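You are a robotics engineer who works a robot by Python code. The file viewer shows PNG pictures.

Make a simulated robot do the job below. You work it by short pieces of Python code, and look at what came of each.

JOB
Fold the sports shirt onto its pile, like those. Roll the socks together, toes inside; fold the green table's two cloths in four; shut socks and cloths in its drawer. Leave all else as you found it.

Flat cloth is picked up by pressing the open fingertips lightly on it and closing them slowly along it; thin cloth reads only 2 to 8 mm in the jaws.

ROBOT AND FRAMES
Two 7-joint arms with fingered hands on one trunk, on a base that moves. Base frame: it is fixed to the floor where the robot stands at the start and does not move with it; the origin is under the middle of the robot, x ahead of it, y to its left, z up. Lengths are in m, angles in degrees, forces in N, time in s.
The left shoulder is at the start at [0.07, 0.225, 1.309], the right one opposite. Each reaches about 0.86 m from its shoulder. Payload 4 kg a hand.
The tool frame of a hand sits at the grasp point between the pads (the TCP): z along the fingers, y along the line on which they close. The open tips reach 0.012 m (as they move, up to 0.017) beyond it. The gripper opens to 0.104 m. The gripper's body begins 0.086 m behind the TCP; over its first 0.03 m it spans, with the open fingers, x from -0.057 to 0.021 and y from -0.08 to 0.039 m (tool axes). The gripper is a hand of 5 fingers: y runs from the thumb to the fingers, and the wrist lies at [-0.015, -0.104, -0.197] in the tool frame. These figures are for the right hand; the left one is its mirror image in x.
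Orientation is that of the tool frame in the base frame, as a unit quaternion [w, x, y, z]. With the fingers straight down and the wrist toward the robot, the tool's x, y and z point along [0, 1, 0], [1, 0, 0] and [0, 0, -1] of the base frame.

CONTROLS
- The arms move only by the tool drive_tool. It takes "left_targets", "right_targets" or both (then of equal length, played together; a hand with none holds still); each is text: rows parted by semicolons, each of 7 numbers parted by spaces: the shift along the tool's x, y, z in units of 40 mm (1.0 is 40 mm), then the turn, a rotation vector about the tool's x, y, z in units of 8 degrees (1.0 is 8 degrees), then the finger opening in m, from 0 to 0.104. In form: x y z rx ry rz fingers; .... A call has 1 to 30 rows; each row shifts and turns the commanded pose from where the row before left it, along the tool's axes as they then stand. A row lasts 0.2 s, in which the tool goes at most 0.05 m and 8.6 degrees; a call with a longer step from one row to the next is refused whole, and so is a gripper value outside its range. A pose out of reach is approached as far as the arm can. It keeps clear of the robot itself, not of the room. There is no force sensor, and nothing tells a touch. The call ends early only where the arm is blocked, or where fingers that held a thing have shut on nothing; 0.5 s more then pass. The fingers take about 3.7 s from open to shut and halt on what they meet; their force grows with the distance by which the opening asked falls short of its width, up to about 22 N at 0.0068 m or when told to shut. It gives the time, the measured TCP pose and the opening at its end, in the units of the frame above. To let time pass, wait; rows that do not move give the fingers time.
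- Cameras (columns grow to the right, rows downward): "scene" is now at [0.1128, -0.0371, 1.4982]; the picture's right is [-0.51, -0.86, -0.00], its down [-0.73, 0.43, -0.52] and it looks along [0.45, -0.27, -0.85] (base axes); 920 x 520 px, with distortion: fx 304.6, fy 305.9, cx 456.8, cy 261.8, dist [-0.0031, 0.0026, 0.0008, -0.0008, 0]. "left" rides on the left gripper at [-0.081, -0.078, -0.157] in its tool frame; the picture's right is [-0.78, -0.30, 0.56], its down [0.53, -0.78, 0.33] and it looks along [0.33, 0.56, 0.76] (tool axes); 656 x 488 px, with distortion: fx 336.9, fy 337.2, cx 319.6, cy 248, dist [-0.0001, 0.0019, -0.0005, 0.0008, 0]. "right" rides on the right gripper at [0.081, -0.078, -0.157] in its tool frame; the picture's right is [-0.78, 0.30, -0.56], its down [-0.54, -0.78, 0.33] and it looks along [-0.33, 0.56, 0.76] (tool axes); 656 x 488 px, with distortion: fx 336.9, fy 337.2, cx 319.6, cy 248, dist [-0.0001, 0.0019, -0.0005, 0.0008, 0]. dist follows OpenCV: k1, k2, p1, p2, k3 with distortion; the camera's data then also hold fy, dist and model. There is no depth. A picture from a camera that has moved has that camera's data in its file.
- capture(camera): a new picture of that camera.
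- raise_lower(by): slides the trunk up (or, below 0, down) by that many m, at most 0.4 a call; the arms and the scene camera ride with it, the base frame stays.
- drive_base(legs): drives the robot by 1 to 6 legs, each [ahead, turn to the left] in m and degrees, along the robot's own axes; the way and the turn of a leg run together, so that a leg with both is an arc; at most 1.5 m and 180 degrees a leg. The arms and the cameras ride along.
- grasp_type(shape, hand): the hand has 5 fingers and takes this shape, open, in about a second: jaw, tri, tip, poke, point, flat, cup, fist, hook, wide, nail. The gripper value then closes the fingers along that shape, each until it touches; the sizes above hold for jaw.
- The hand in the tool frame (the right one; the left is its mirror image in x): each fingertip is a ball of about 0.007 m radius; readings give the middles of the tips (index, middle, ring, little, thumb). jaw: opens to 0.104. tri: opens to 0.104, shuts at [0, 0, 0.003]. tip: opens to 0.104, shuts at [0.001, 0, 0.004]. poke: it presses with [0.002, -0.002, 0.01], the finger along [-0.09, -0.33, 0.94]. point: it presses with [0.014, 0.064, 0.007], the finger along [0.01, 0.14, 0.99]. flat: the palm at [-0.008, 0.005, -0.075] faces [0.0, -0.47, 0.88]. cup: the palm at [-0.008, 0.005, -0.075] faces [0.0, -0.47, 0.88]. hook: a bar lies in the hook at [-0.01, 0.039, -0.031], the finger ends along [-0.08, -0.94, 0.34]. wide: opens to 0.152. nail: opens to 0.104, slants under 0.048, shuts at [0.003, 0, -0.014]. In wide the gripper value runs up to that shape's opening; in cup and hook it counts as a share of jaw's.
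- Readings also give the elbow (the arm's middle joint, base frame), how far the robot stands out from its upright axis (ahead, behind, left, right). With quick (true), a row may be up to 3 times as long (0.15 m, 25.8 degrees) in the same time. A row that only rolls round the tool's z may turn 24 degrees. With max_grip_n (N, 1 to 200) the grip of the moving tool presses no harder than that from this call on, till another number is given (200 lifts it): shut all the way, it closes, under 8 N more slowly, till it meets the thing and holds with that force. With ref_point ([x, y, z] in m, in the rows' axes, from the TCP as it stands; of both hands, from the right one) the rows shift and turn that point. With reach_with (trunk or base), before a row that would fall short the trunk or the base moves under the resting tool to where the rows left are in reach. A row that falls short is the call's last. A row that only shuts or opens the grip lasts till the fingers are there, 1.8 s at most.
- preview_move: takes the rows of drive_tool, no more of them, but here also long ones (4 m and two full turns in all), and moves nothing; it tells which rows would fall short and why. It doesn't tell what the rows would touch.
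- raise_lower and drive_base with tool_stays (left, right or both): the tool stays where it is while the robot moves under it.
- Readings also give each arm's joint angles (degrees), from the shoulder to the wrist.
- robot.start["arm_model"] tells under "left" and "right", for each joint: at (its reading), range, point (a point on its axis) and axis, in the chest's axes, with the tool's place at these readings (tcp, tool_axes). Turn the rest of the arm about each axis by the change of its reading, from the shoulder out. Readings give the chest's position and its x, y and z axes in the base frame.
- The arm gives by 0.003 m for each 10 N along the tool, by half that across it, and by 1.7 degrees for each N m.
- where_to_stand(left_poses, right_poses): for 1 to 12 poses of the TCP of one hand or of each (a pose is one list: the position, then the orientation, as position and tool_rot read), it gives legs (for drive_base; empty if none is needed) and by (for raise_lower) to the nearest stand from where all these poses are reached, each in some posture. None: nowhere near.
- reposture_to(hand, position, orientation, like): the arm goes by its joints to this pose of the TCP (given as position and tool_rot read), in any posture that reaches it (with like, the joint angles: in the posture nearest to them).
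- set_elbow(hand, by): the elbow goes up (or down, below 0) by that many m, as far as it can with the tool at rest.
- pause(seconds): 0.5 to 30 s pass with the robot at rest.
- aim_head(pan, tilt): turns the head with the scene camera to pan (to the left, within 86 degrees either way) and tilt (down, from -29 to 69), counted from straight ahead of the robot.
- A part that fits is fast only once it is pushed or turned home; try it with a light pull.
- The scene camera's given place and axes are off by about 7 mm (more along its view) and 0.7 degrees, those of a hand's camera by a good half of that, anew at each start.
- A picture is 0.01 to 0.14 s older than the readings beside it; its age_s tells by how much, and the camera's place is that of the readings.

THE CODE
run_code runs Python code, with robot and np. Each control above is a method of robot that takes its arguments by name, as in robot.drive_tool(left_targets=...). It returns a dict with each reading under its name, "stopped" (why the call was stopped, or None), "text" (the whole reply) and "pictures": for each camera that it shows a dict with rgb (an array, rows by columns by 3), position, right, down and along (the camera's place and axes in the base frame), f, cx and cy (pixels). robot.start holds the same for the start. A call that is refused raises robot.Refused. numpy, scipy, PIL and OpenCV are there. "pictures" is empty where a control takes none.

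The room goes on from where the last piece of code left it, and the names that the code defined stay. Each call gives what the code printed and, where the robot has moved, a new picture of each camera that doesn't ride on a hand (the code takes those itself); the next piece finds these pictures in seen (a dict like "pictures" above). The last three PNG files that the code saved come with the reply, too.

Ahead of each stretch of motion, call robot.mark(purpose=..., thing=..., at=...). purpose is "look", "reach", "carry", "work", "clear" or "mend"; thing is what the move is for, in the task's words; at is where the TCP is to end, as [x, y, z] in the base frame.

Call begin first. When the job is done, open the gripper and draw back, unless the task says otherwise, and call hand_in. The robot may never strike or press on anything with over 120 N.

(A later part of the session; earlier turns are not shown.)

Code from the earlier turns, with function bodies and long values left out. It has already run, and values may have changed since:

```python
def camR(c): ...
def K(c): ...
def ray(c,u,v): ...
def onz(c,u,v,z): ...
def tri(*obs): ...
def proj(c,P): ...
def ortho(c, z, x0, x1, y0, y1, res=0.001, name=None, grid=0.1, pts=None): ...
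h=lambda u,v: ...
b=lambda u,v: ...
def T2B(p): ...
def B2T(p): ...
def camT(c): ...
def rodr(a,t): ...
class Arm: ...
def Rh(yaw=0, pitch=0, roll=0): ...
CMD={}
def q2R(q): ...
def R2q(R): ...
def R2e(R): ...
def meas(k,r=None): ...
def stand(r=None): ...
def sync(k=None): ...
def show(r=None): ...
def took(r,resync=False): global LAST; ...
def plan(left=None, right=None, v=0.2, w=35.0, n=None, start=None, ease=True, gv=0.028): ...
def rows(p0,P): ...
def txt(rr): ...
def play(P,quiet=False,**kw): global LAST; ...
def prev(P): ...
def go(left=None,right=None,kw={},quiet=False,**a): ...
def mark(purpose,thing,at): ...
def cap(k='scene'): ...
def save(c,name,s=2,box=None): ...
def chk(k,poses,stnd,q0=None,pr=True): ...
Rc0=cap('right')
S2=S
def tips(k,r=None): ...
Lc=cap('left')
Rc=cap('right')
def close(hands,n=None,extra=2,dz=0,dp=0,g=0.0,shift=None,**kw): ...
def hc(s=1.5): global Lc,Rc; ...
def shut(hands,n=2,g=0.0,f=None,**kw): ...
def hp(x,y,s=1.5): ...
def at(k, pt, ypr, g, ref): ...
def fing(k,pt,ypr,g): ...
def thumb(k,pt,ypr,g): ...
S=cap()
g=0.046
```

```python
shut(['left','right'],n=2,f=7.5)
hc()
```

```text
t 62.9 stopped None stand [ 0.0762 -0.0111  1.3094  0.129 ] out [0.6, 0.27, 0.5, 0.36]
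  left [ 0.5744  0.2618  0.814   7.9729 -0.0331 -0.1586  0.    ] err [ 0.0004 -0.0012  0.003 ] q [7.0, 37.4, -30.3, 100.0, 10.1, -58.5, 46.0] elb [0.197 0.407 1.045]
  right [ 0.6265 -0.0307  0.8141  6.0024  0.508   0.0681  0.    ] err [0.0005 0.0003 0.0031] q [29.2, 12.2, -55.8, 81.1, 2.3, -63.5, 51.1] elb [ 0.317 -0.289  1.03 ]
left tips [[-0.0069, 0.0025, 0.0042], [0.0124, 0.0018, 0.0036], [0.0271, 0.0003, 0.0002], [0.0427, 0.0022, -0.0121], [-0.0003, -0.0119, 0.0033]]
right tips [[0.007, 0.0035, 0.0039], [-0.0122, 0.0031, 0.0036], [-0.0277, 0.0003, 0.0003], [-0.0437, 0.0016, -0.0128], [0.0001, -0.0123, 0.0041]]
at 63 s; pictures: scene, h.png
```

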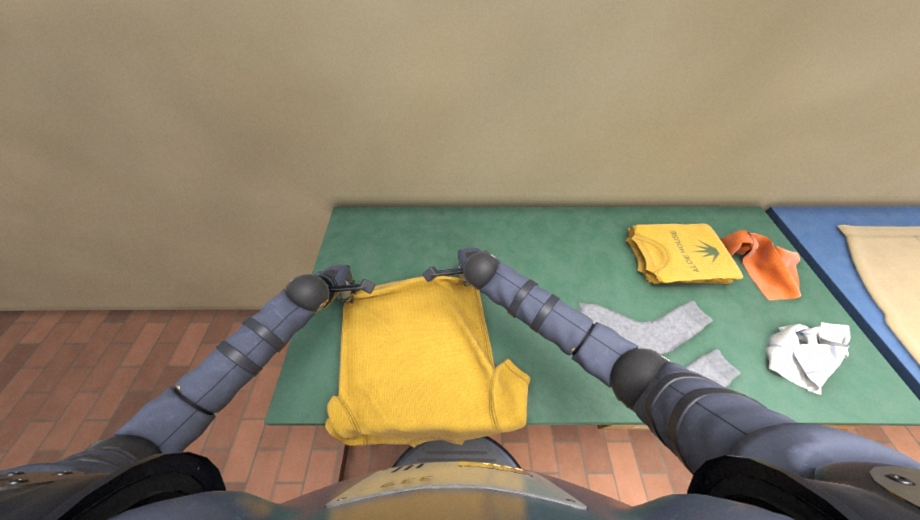

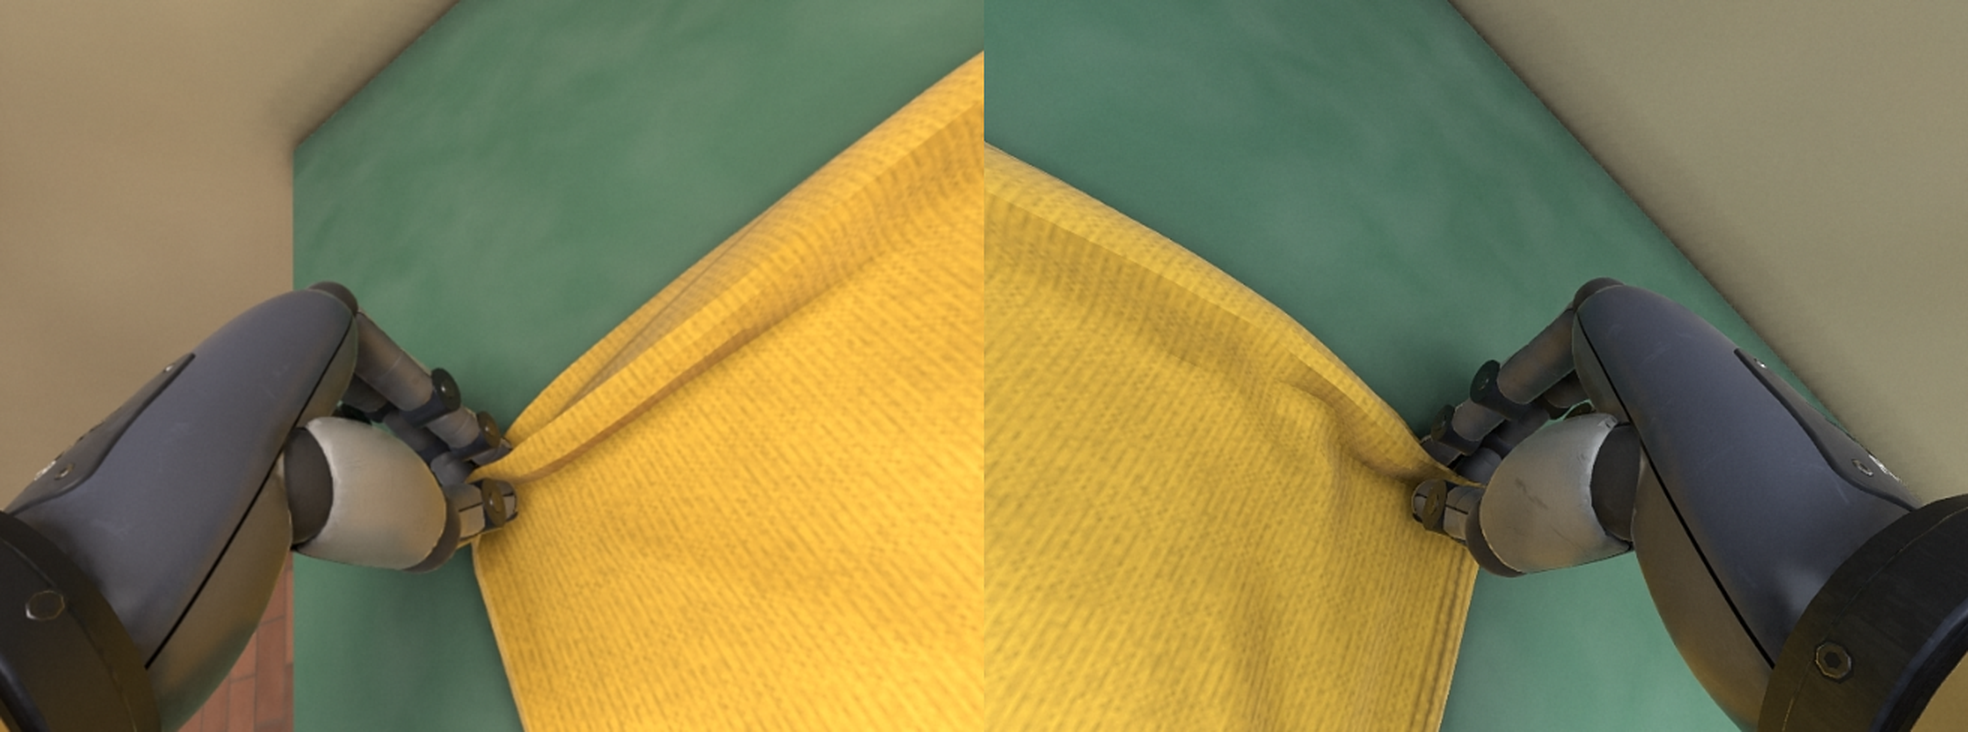

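```python
mark('mend','sports shirt',[0.745,-0.108,0.82])
go(left=[[0.585,0.257,0.826,6,0,0,0],[0.66,0.215,0.83,2,3,0,0],[0.71,0.195,0.828,0,5,0,0],[0.745,0.192,0.822,0,8,0,0]],right=[[0.628,-0.04,0.826,5,0,0,0],[0.672,-0.085,0.83,2,3,0,0],[0.712,-0.106,0.828,0,5,0,0],[0.745,-0.109,0.822,0,8,0,0]],v=0.08)
hc();S=cap();ortho(S,0.805,0.2,0.85,-0.3,0.42,res=0.0006,name='o.png',grid=0.05);
```

```text
t 66.4 stopped None stand [ 0.0779 -0.0107  1.3089  0.1305] out [0.71, 0.27, 0.4, 0.36]
  left [ 0.7453  0.1914  0.8228 -0.0179  8.3306 -0.1575  0.    ] err [ 0.0003 -0.0006  0.0008] q [31.5, 19.5, -36.6, 66.4, 10.0, -43.9, 33.1] elb [0.325 0.314 1.049]
  right [ 0.7449 -0.1089  0.8218  0.127   8.442   0.0623  0.    ] err [-0.0001  0.0001 -0.0002] q [37.6, 12.5, -50.8, 62.6, 2.5, -47.9, 50.3] elb [ 0.357 -0.292  1.059]
at 66 s; pictures: scene, h.png, o.png
```

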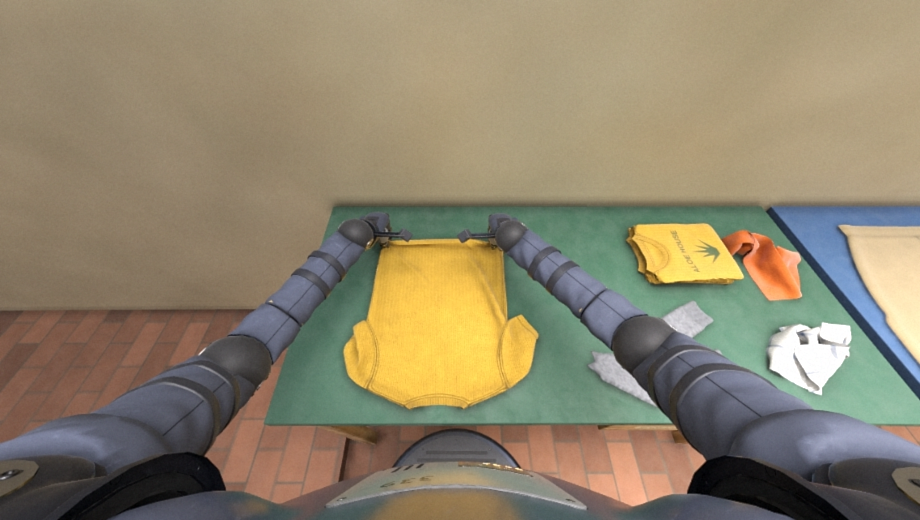

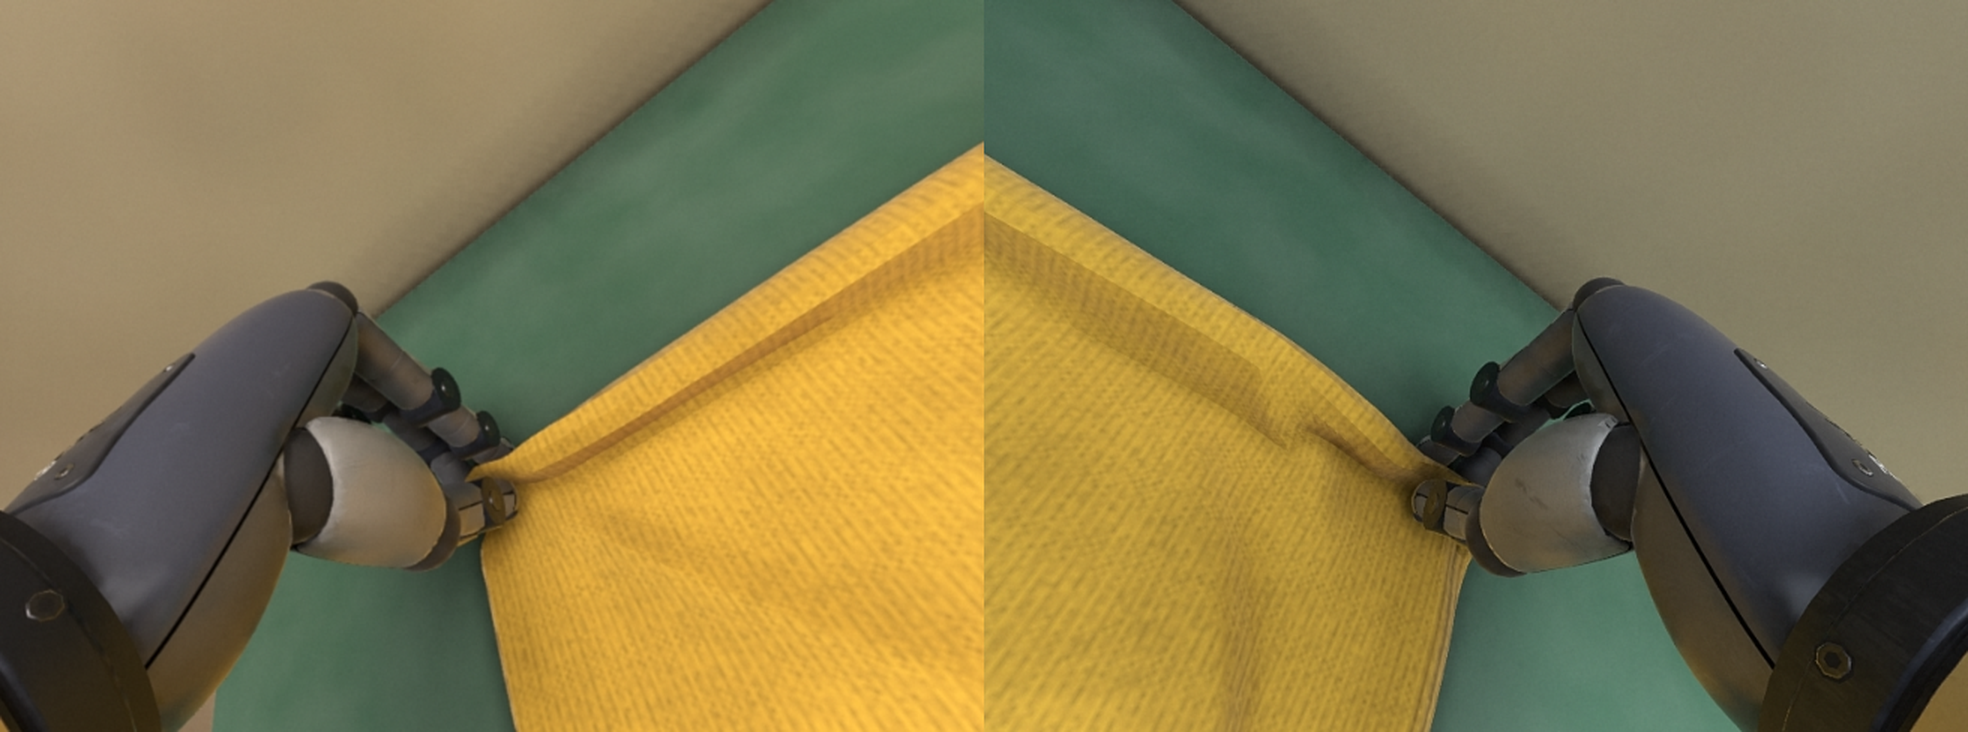

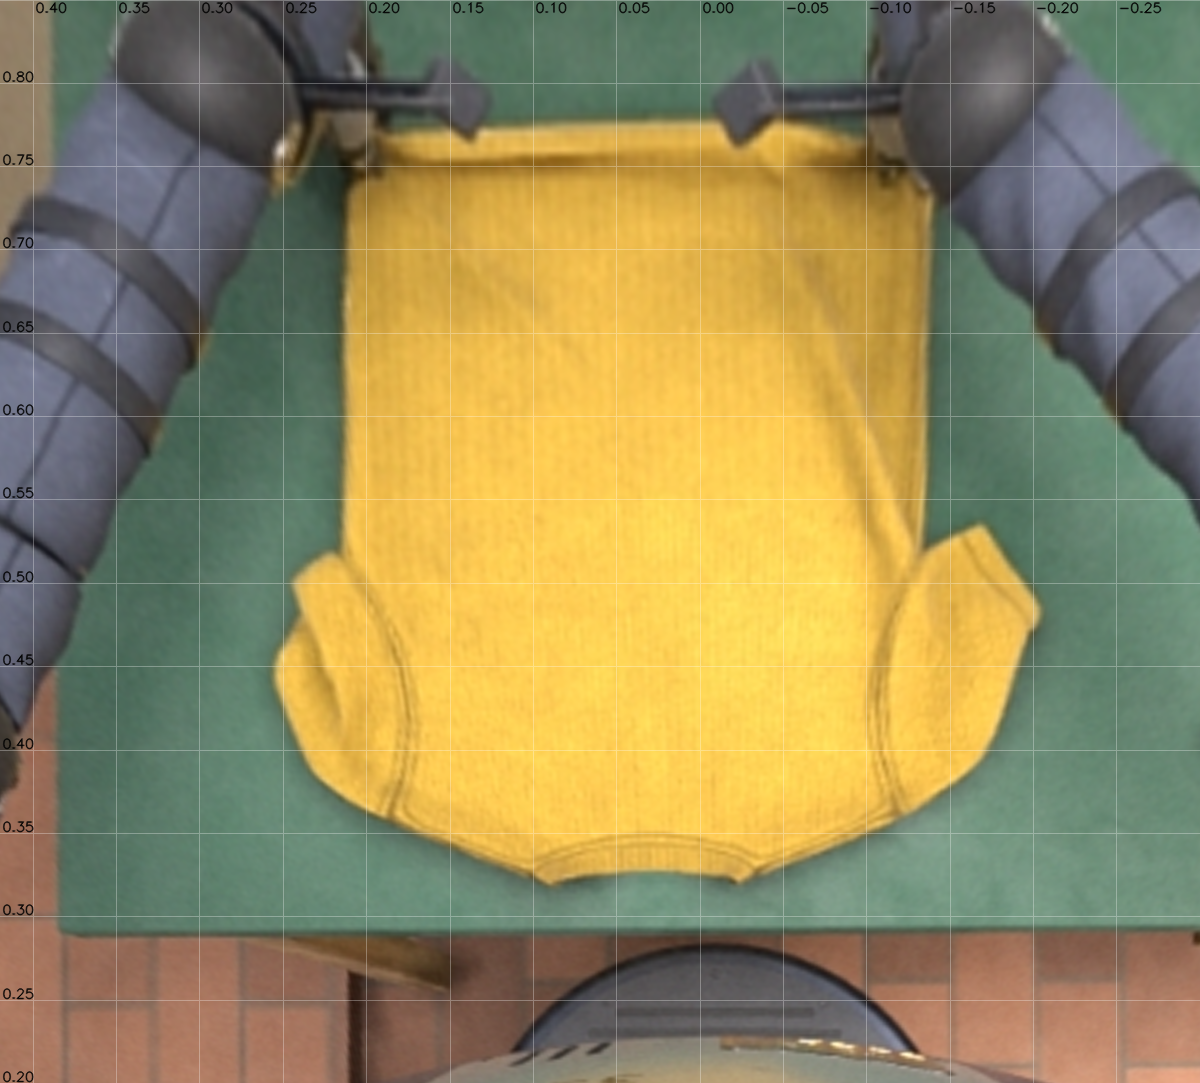

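```python
mark('clear','sports shirt',[0.765,-0.109,0.84])
def rel(wps,k0=None,g=0.04):
    pass
go(left=[[0.742,0.192,0.8155,0,4,0,0]],right=[[0.742,-0.109,0.8155,0,4,0,0]],v=0.04,quiet=True)
P={k:np.array([np.r_[0.742+0.018*f,CMD[k][1],0.8155,0,4*(1-f),0,0.046] for f in np.linspace(0,1,9)[1:]]) for k in ('left','right')}
P2=plan(start={k:P[k][-1] for k in P},left=[[0.76,0.193,0.85,0,0,0,0.046],[0.62,0.25,0.89,-35,0,0,0.046],[0.47,0.265,0.87,-70,0,0,0.046]],right=[[0.76,-0.11,0.85,0,0,0,0.046],[0.62,-0.17,0.89,35,0,0,0.046],[0.47,-0.2,0.87,70,0,0,0.046]],v=0.18,w=38)
PP={k:np.vstack([P[k],P2[k]]) for k in P};print(len(PP['left']))
r=prev(PP)
if 'every row' in r['text']:
    play(PP)
    hc();S=cap();ortho(S,0.805,0.25,0.88,-0.3,0.42,res=0.0006,name='o.png',grid=0.05);
```

```text
22
every row is in reach
left fingertips at the last pose, as now bent (base frame): [[0.378, 0.374, 0.866], [0.393, 0.386, 0.866], [0.403, 0.397, 0.87], [0.417, 0.405, 0.882], [0.375, 0.39, 0.866]]
right fingertips at the last pose, as now bent (base frame): [[0.499, -0.062, 0.865], [0.518, -0.062, 0.865], [0.533, -0.068, 0.868], [0.549, -0.068, 0.882], [0.505, -0.078, 0.865]]
t 71.8 stopped None stand [ 0.0781 -0.0108  1.3087  0.129 ] out [0.46, 0.27, 0.6, 0.58]
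  left [  0.47     0.2644   0.8695 -69.8533   0.1442   0.0739   0.0465] err [ 0.     -0.0006 -0.0005] q [9.1, 64.5, -36.7, 106.5, 87.5, -47.9, -53.8] elb [0.186 0.508 1.161]
  right [ 0.4694 -0.1998  0.8685 70.0433  0.0044 -0.1145  0.0461] err [-0.0006  0.0002 -0.0015] q [25.3, 60.1, -58.1, 112.1, 72.5, -42.9, -32.5] elb [ 0.235 -0.513  1.151]
at 72 s; pictures: scene, h.png, o.png
```

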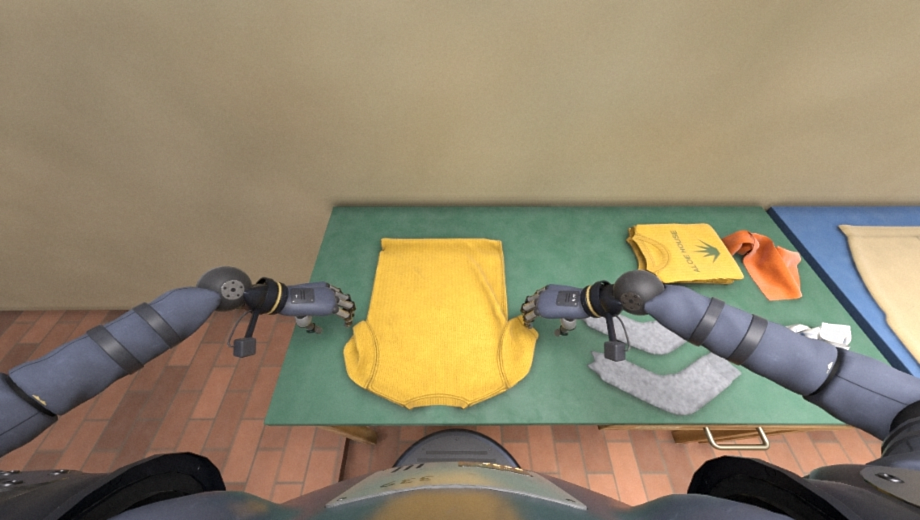

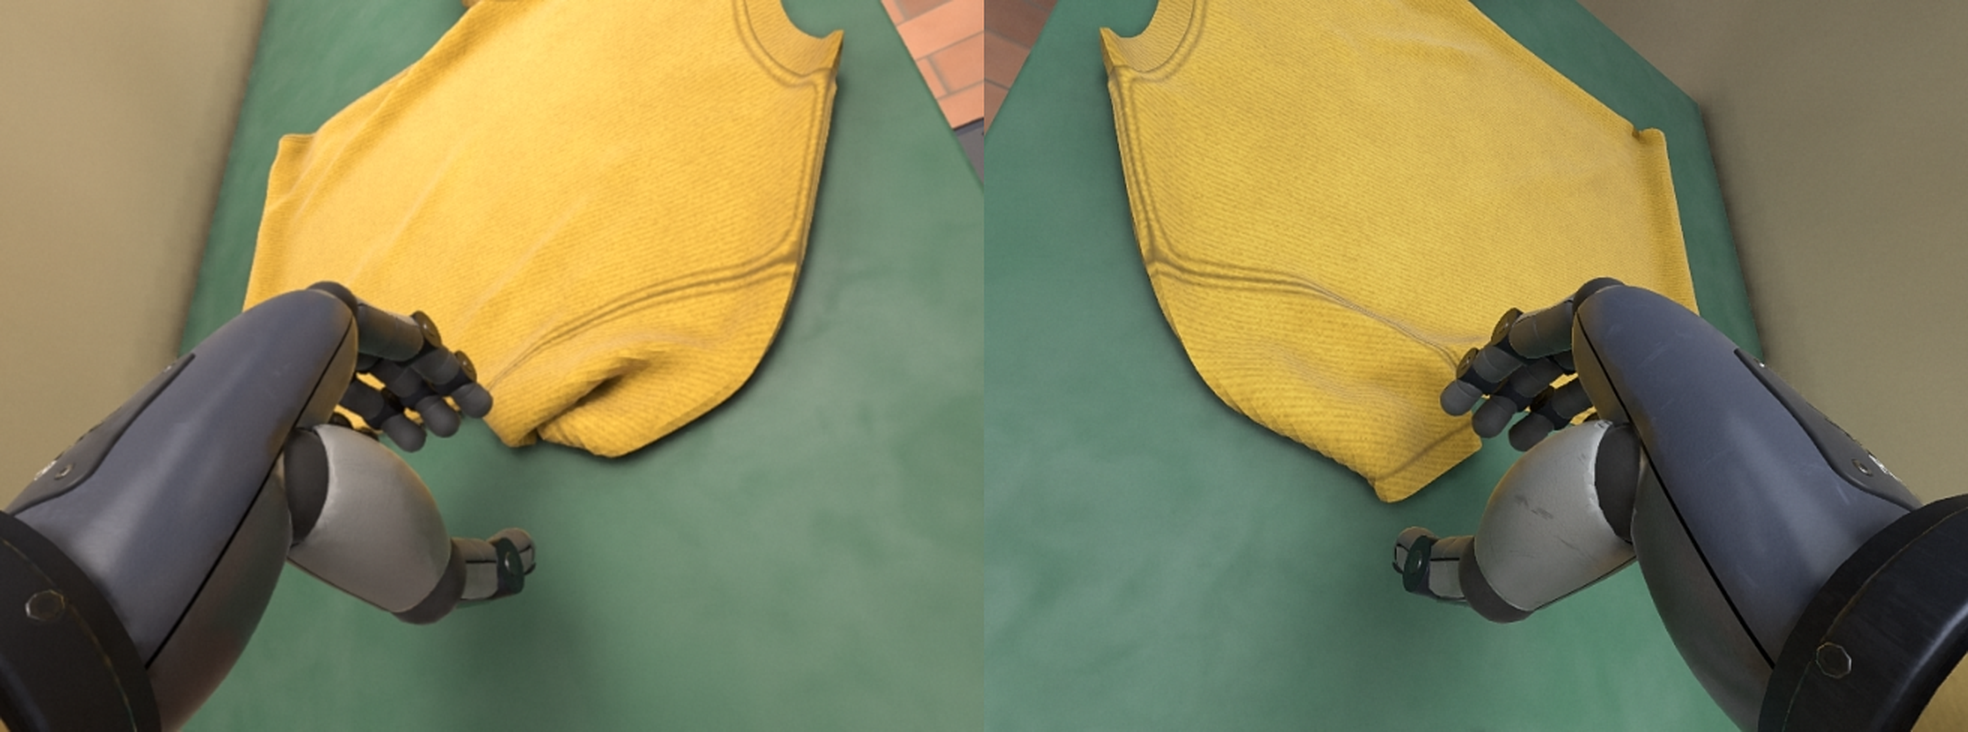

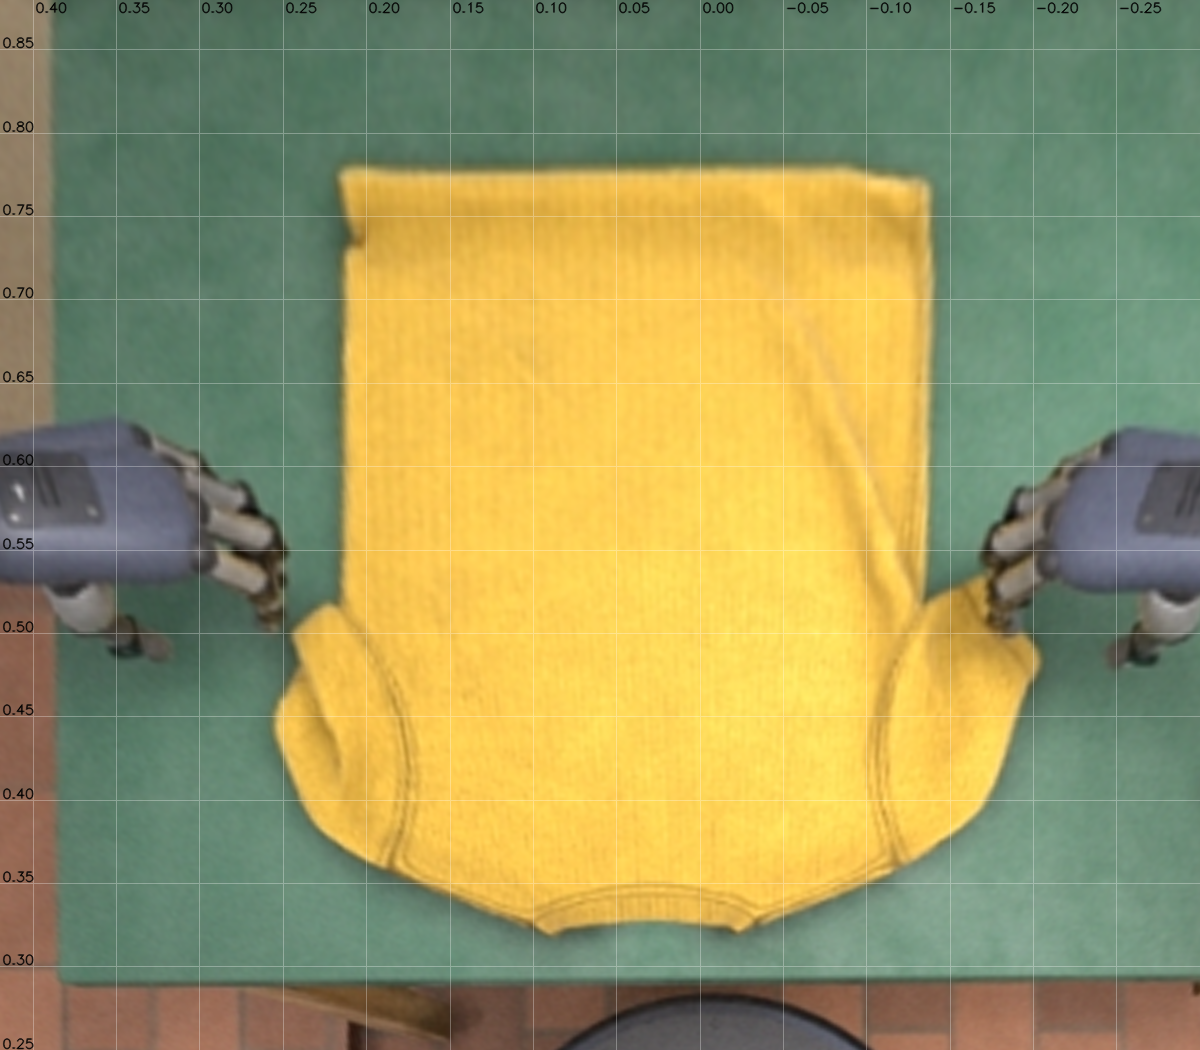

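```python
g=0.046
P=plan(left=[[0.45,0.232,0.84,-70,0,0,g],[0.445,0.225,0.8155,-70,0,0,g]],right=[[0.385,-0.062,0.845,65,0,0,g],[0.378,-0.05,0.8142,65,0,0,g]],v=0.13)
P2=plan(start={k:P[k][-1] for k in P},left=[[0.39,0.32,0.8155,-70,0,0,g]],right=[[0.323,0.045,0.8142,65,0,0,g]],v=0.06)
r=prev({k:np.vstack([P[k],P2[k]]) for k in P})
if 'every row' in r['text']:
    mark('mend','sports shirt',[0.39,0.32,0.8155])
    play(P);play(P2)
    hc();S=cap();ortho(S,0.805,0.25,0.88,-0.3,0.42,res=0.0006,name='o.png',grid=0.05);
```

```text
every row is in reach
left fingertips at the last pose, as now bent (base frame): [[0.302, 0.385, 0.811], [0.316, 0.394, 0.811], [0.329, 0.403, 0.815], [0.343, 0.41, 0.827], [0.271, 0.438, 0.812]]
right fingertips at the last pose, as now bent (base frame): [[0.298, 0.161, 0.809], [0.315, 0.159, 0.809], [0.332, 0.157, 0.813], [0.346, 0.156, 0.825], [0.294, 0.1, 0.81]]
t 74.1 stopped None stand [ 0.0778 -0.0106  1.3088  0.129 ] out [0.44, 0.27, 0.58, 0.49]
  left [  0.445    0.2244   0.8156 -69.8531   0.109   -0.0352   0.0465] err [ 0.     -0.0006  0.0001] q [6.0, 58.0, -41.4, 105.4, 77.1, -42.9, -50.1] elb [0.181 0.487 1.125]
  right [ 0.3779 -0.0499  0.8138 65.2247  0.1142  0.0092  0.0461] err [-0.0001  0.0001 -0.0004] q [11.3, 38.7, -63.2, 117.1, 26.9, -49.5, -0.1] elb [ 0.21  -0.427  1.047]
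t 77.0 stopped None stand [ 0.0777 -0.011   1.3088  0.129 ] out [0.38, 0.27, 0.61, 0.41]
  left [  0.3901   0.3189   0.8154 -69.8533   0.1442   0.0739   0.0461] err [ 0.0001 -0.0011 -0.0001] q [-10.3, 73.1, -33.9, 104.4, 102.8, -33.3, -75.3] elb [0.144 0.527 1.201]
  right [ 0.3227  0.0455  0.8136 64.6442  0.2284  0.0195  0.0466] err [-0.0003  0.0005 -0.0006] q [4.9, 22.8, -67.6, 115.3, 9.2, -58.7, 6.5] elb [ 0.182 -0.347  0.999]
at 77 s; pictures: scene, h.png, o.png
```

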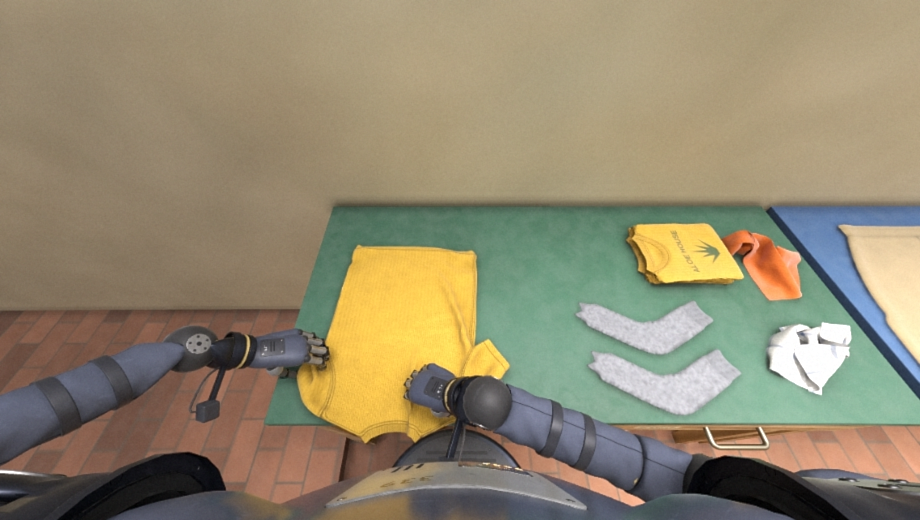

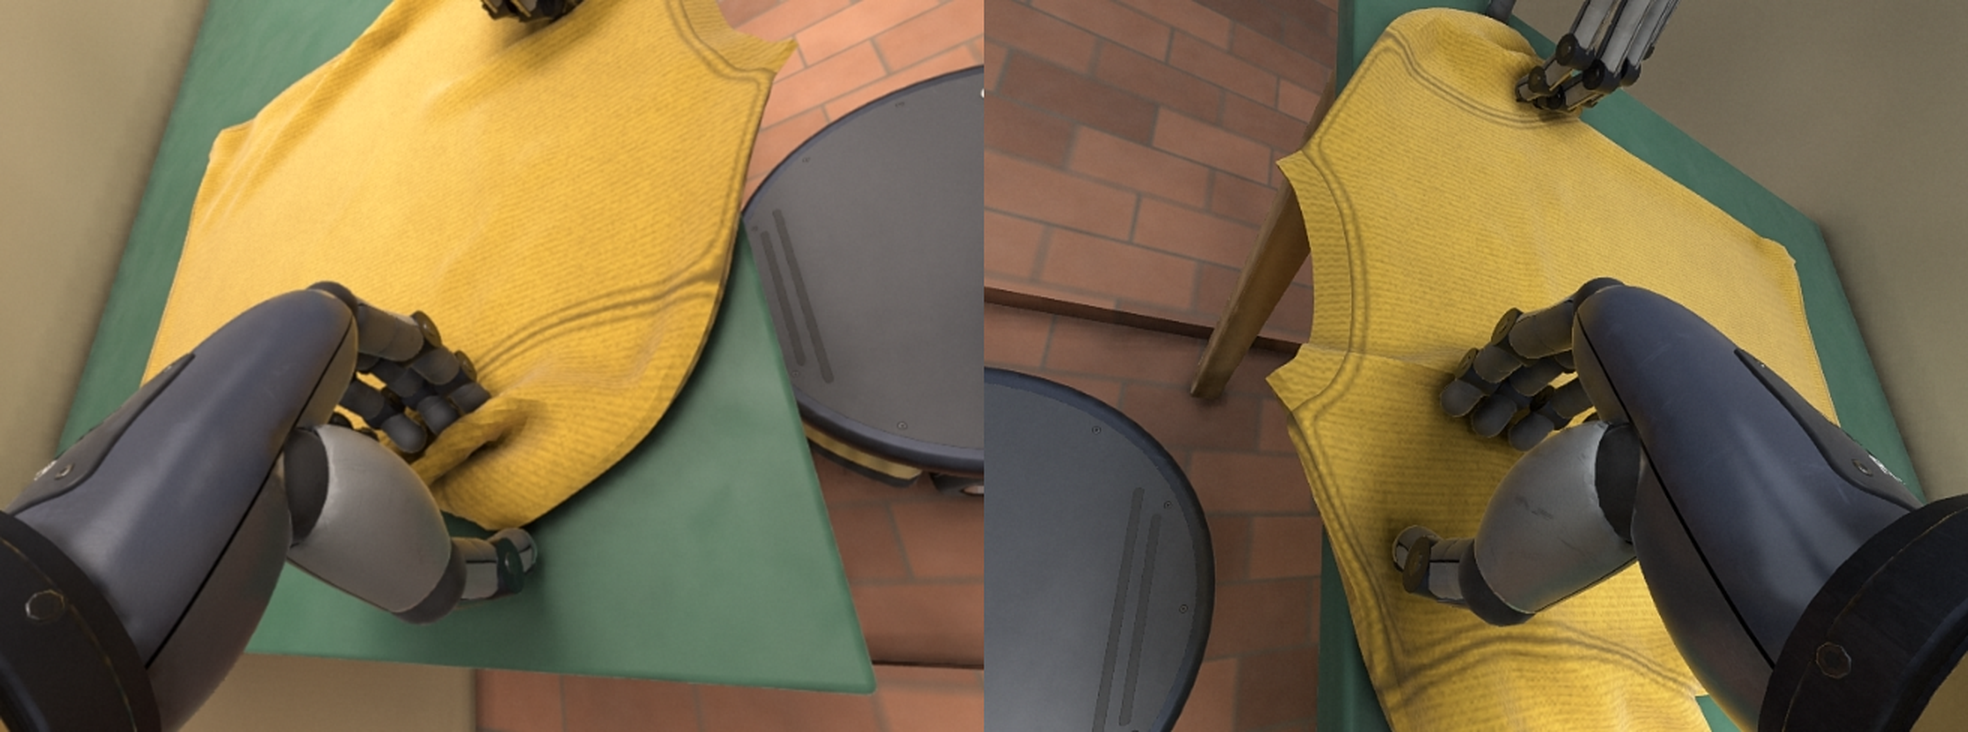

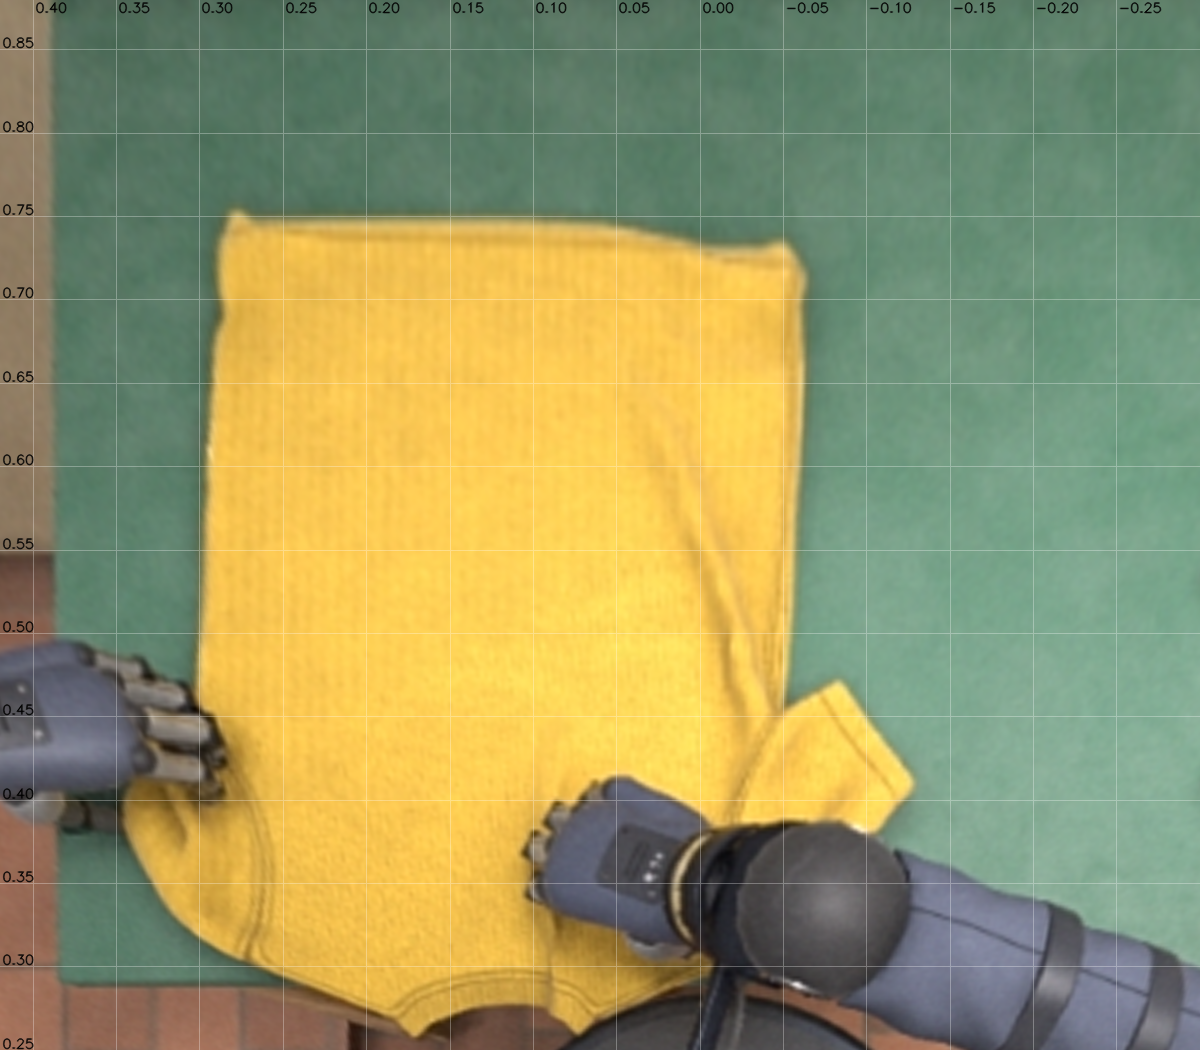

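```python
mark('reach','sports shirt',[0.41,-0.13,0.88])
P=plan(left=[[0.395,0.318,0.85,-70,0,0,0.04],[0.52,0.25,0.89,-65,0,0,0.034],[0.62,0.16,0.89,-60,0,0,0.032]],right=[[0.325,0.04,0.85,65,0,0,0.04],[0.37,-0.07,0.88,62,0,0,0.034],[0.40,-0.14,0.875,60,0,0,0.032]],v=0.16)
r=prev(P)
if 'every row' in r['text']:
    play(P)
    hc();S=cap();ortho(S,0.805,0.22,0.85,-0.3,0.42,res=0.0006,name='o.png',grid=0.05);
    ortho(Rc,0.805,0.25,0.55,-0.2,0.15,res=0.0004,grid=0.05,name='o2.png');
```

```text
every row is in reach
left fingertips at the last pose, as now bent (base frame): [[0.571, 0.295, 0.886], [0.583, 0.307, 0.886], [0.595, 0.318, 0.89], [0.607, 0.327, 0.902], [0.532, 0.342, 0.887]]
right fingertips at the last pose, as now bent (base frame): [[0.424, 0.004, 0.87], [0.441, 0.0, 0.87], [0.457, -0.004, 0.874], [0.472, -0.005, 0.886], [0.415, -0.057, 0.872]]
t 79.9 stopped None stand [ 0.078  -0.0108  1.3099  0.1305] out [0.61, 0.27, 0.5, 0.56]
  left [  0.6196   0.1595   0.8895 -59.955    0.0444   0.1056   0.0312] err [-0.0004 -0.0005 -0.0005] q [33.7, 38.1, -44.2, 87.9, 68.5, -58.8, -33.8] elb [0.308 0.407 1.095]
  right [ 0.3997 -0.1399  0.8734 60.0361  0.3411  0.043   0.0335] err [-0.0003  0.0001 -0.0016] q [10.1, 55.7, -53.4, 127.4, 38.8, -47.0, 0.2] elb [ 0.196 -0.499  1.116]
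at 80 s; pictures: scene, h.png, o.png, o2.png
```

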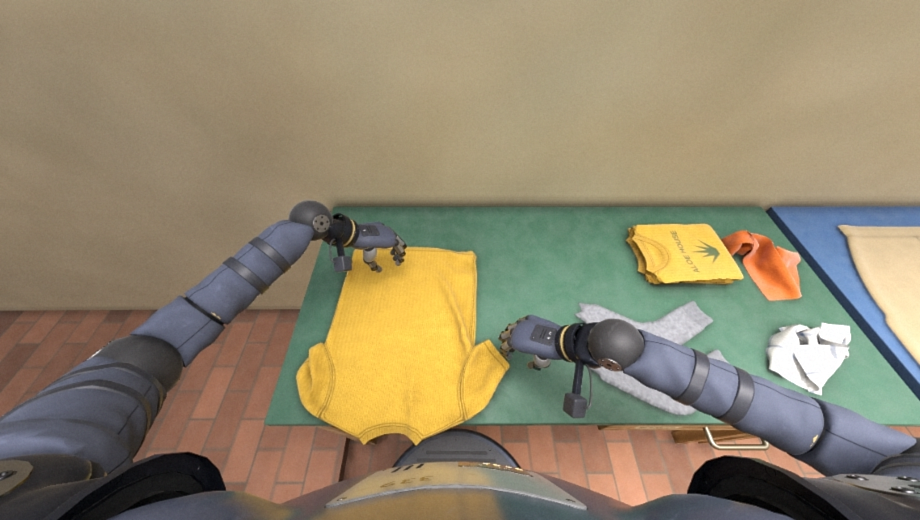

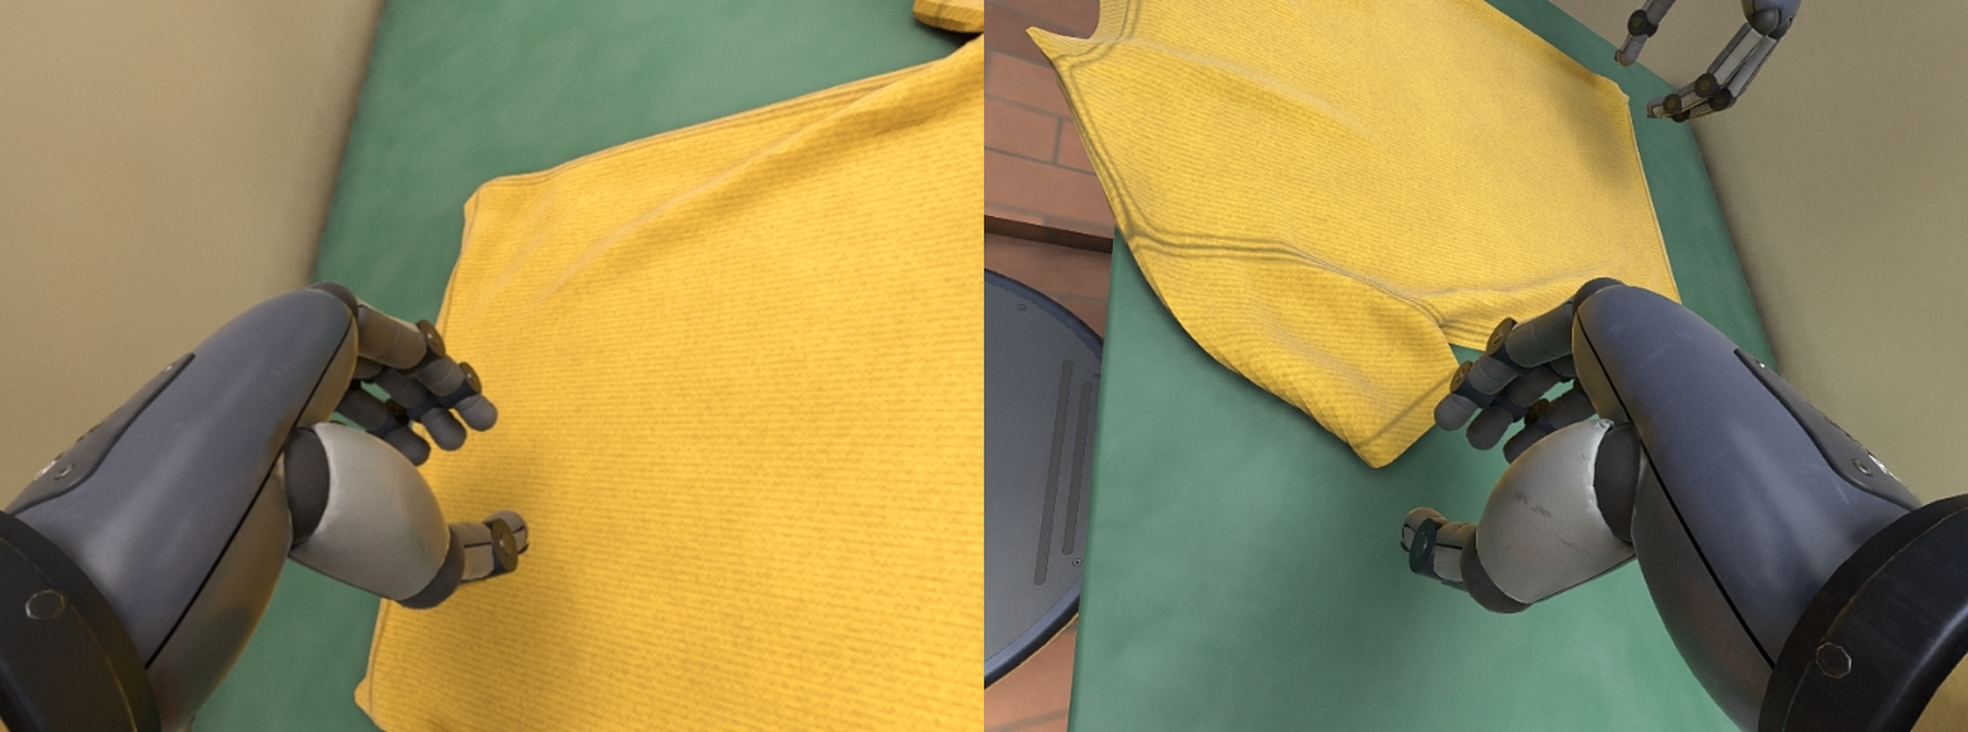

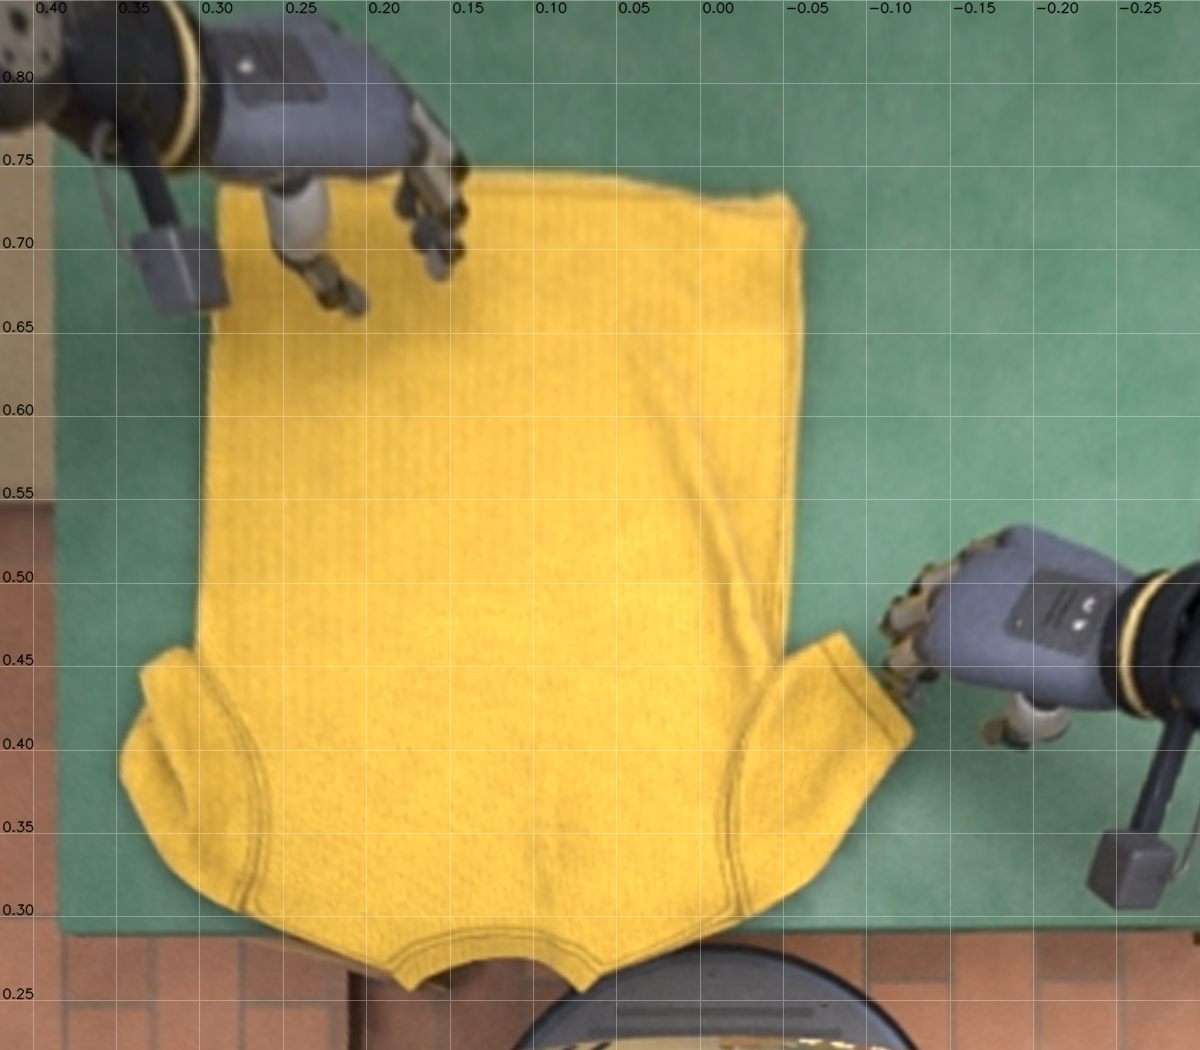

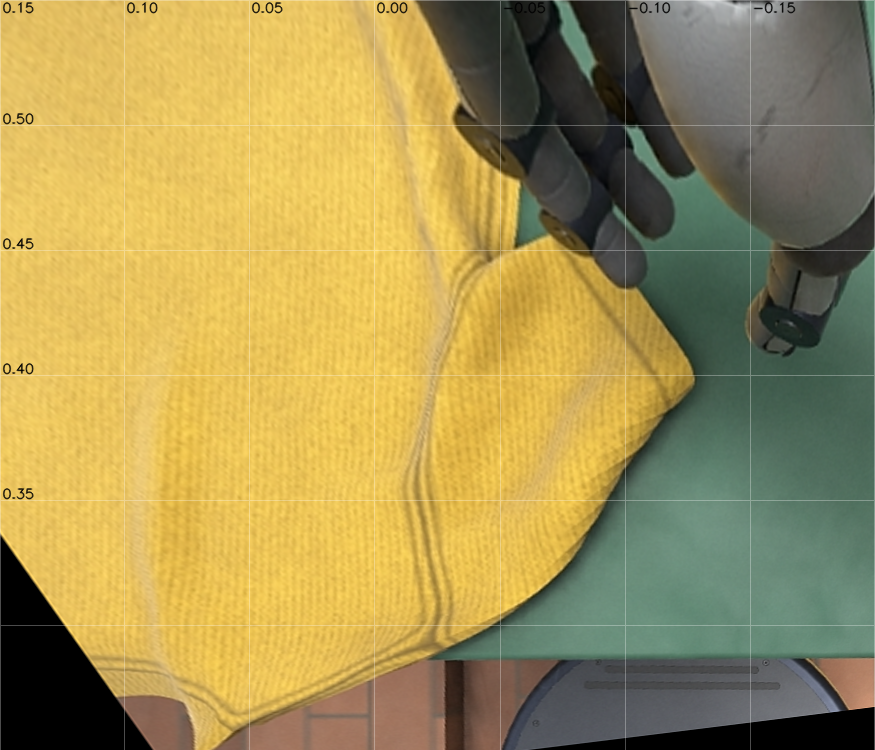

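```python
Rc0t=Rc0
print('pile corners',tri((Rc0t,*h(836,93)),(S2,636,224.5)),tri((Rc0t,*h(785,298)),(S2,650,272)))
print('collar tips',tri((Rc0t,*h(785,105)),(S2,629.5,228)))
mark('reach','sports shirt',[0.645,-0.04,0.89])
took(robot.drive_base(legs=[[0,-20]],tool_stays='right'),True)
hc();S=cap()
ortho(Lc,0.805,0.55,0.85,-0.2,0.15,res=0.0004,grid=0.05,name='o2.png');
ortho(Rc0t,0.84,0.55,0.9,-0.85,-0.45,res=0.0004,grid=0.05,name='o.png');
```

```text
pile corners (array([ 0.8099, -0.5342,  0.8303]), [0.0023, 0.0023]) (array([ 0.6821, -0.5647,  0.7778]), [0.0053, 0.0053])
collar tips (array([ 0.8116, -0.5205,  0.8076]), [0.0082, 0.0082])
t 83.6 stopped None stand [  0.0785  -0.0108   1.3099 -19.9701] out [0.61, 0.27, 0.5, 0.47]
  left [  0.6449  -0.0372   0.8894 -79.9458  -0.       0.       0.0312] err [0. 0. 0.] q [33.6, 38.0, -44.1, 88.1, 68.2, -59.0, -33.4] elb [0.437 0.303 1.094]
  right [ 0.4006 -0.14    0.8732 59.6952 -0.      0.      0.0335] err [0. 0. 0.] q [26.7, 34.1, -63.9, 114.8, 48.3, -58.8, -16.1] elb [ 0.136 -0.452  1.061]
at 84 s; pictures: scene, h.png, o2.png, o.png
```

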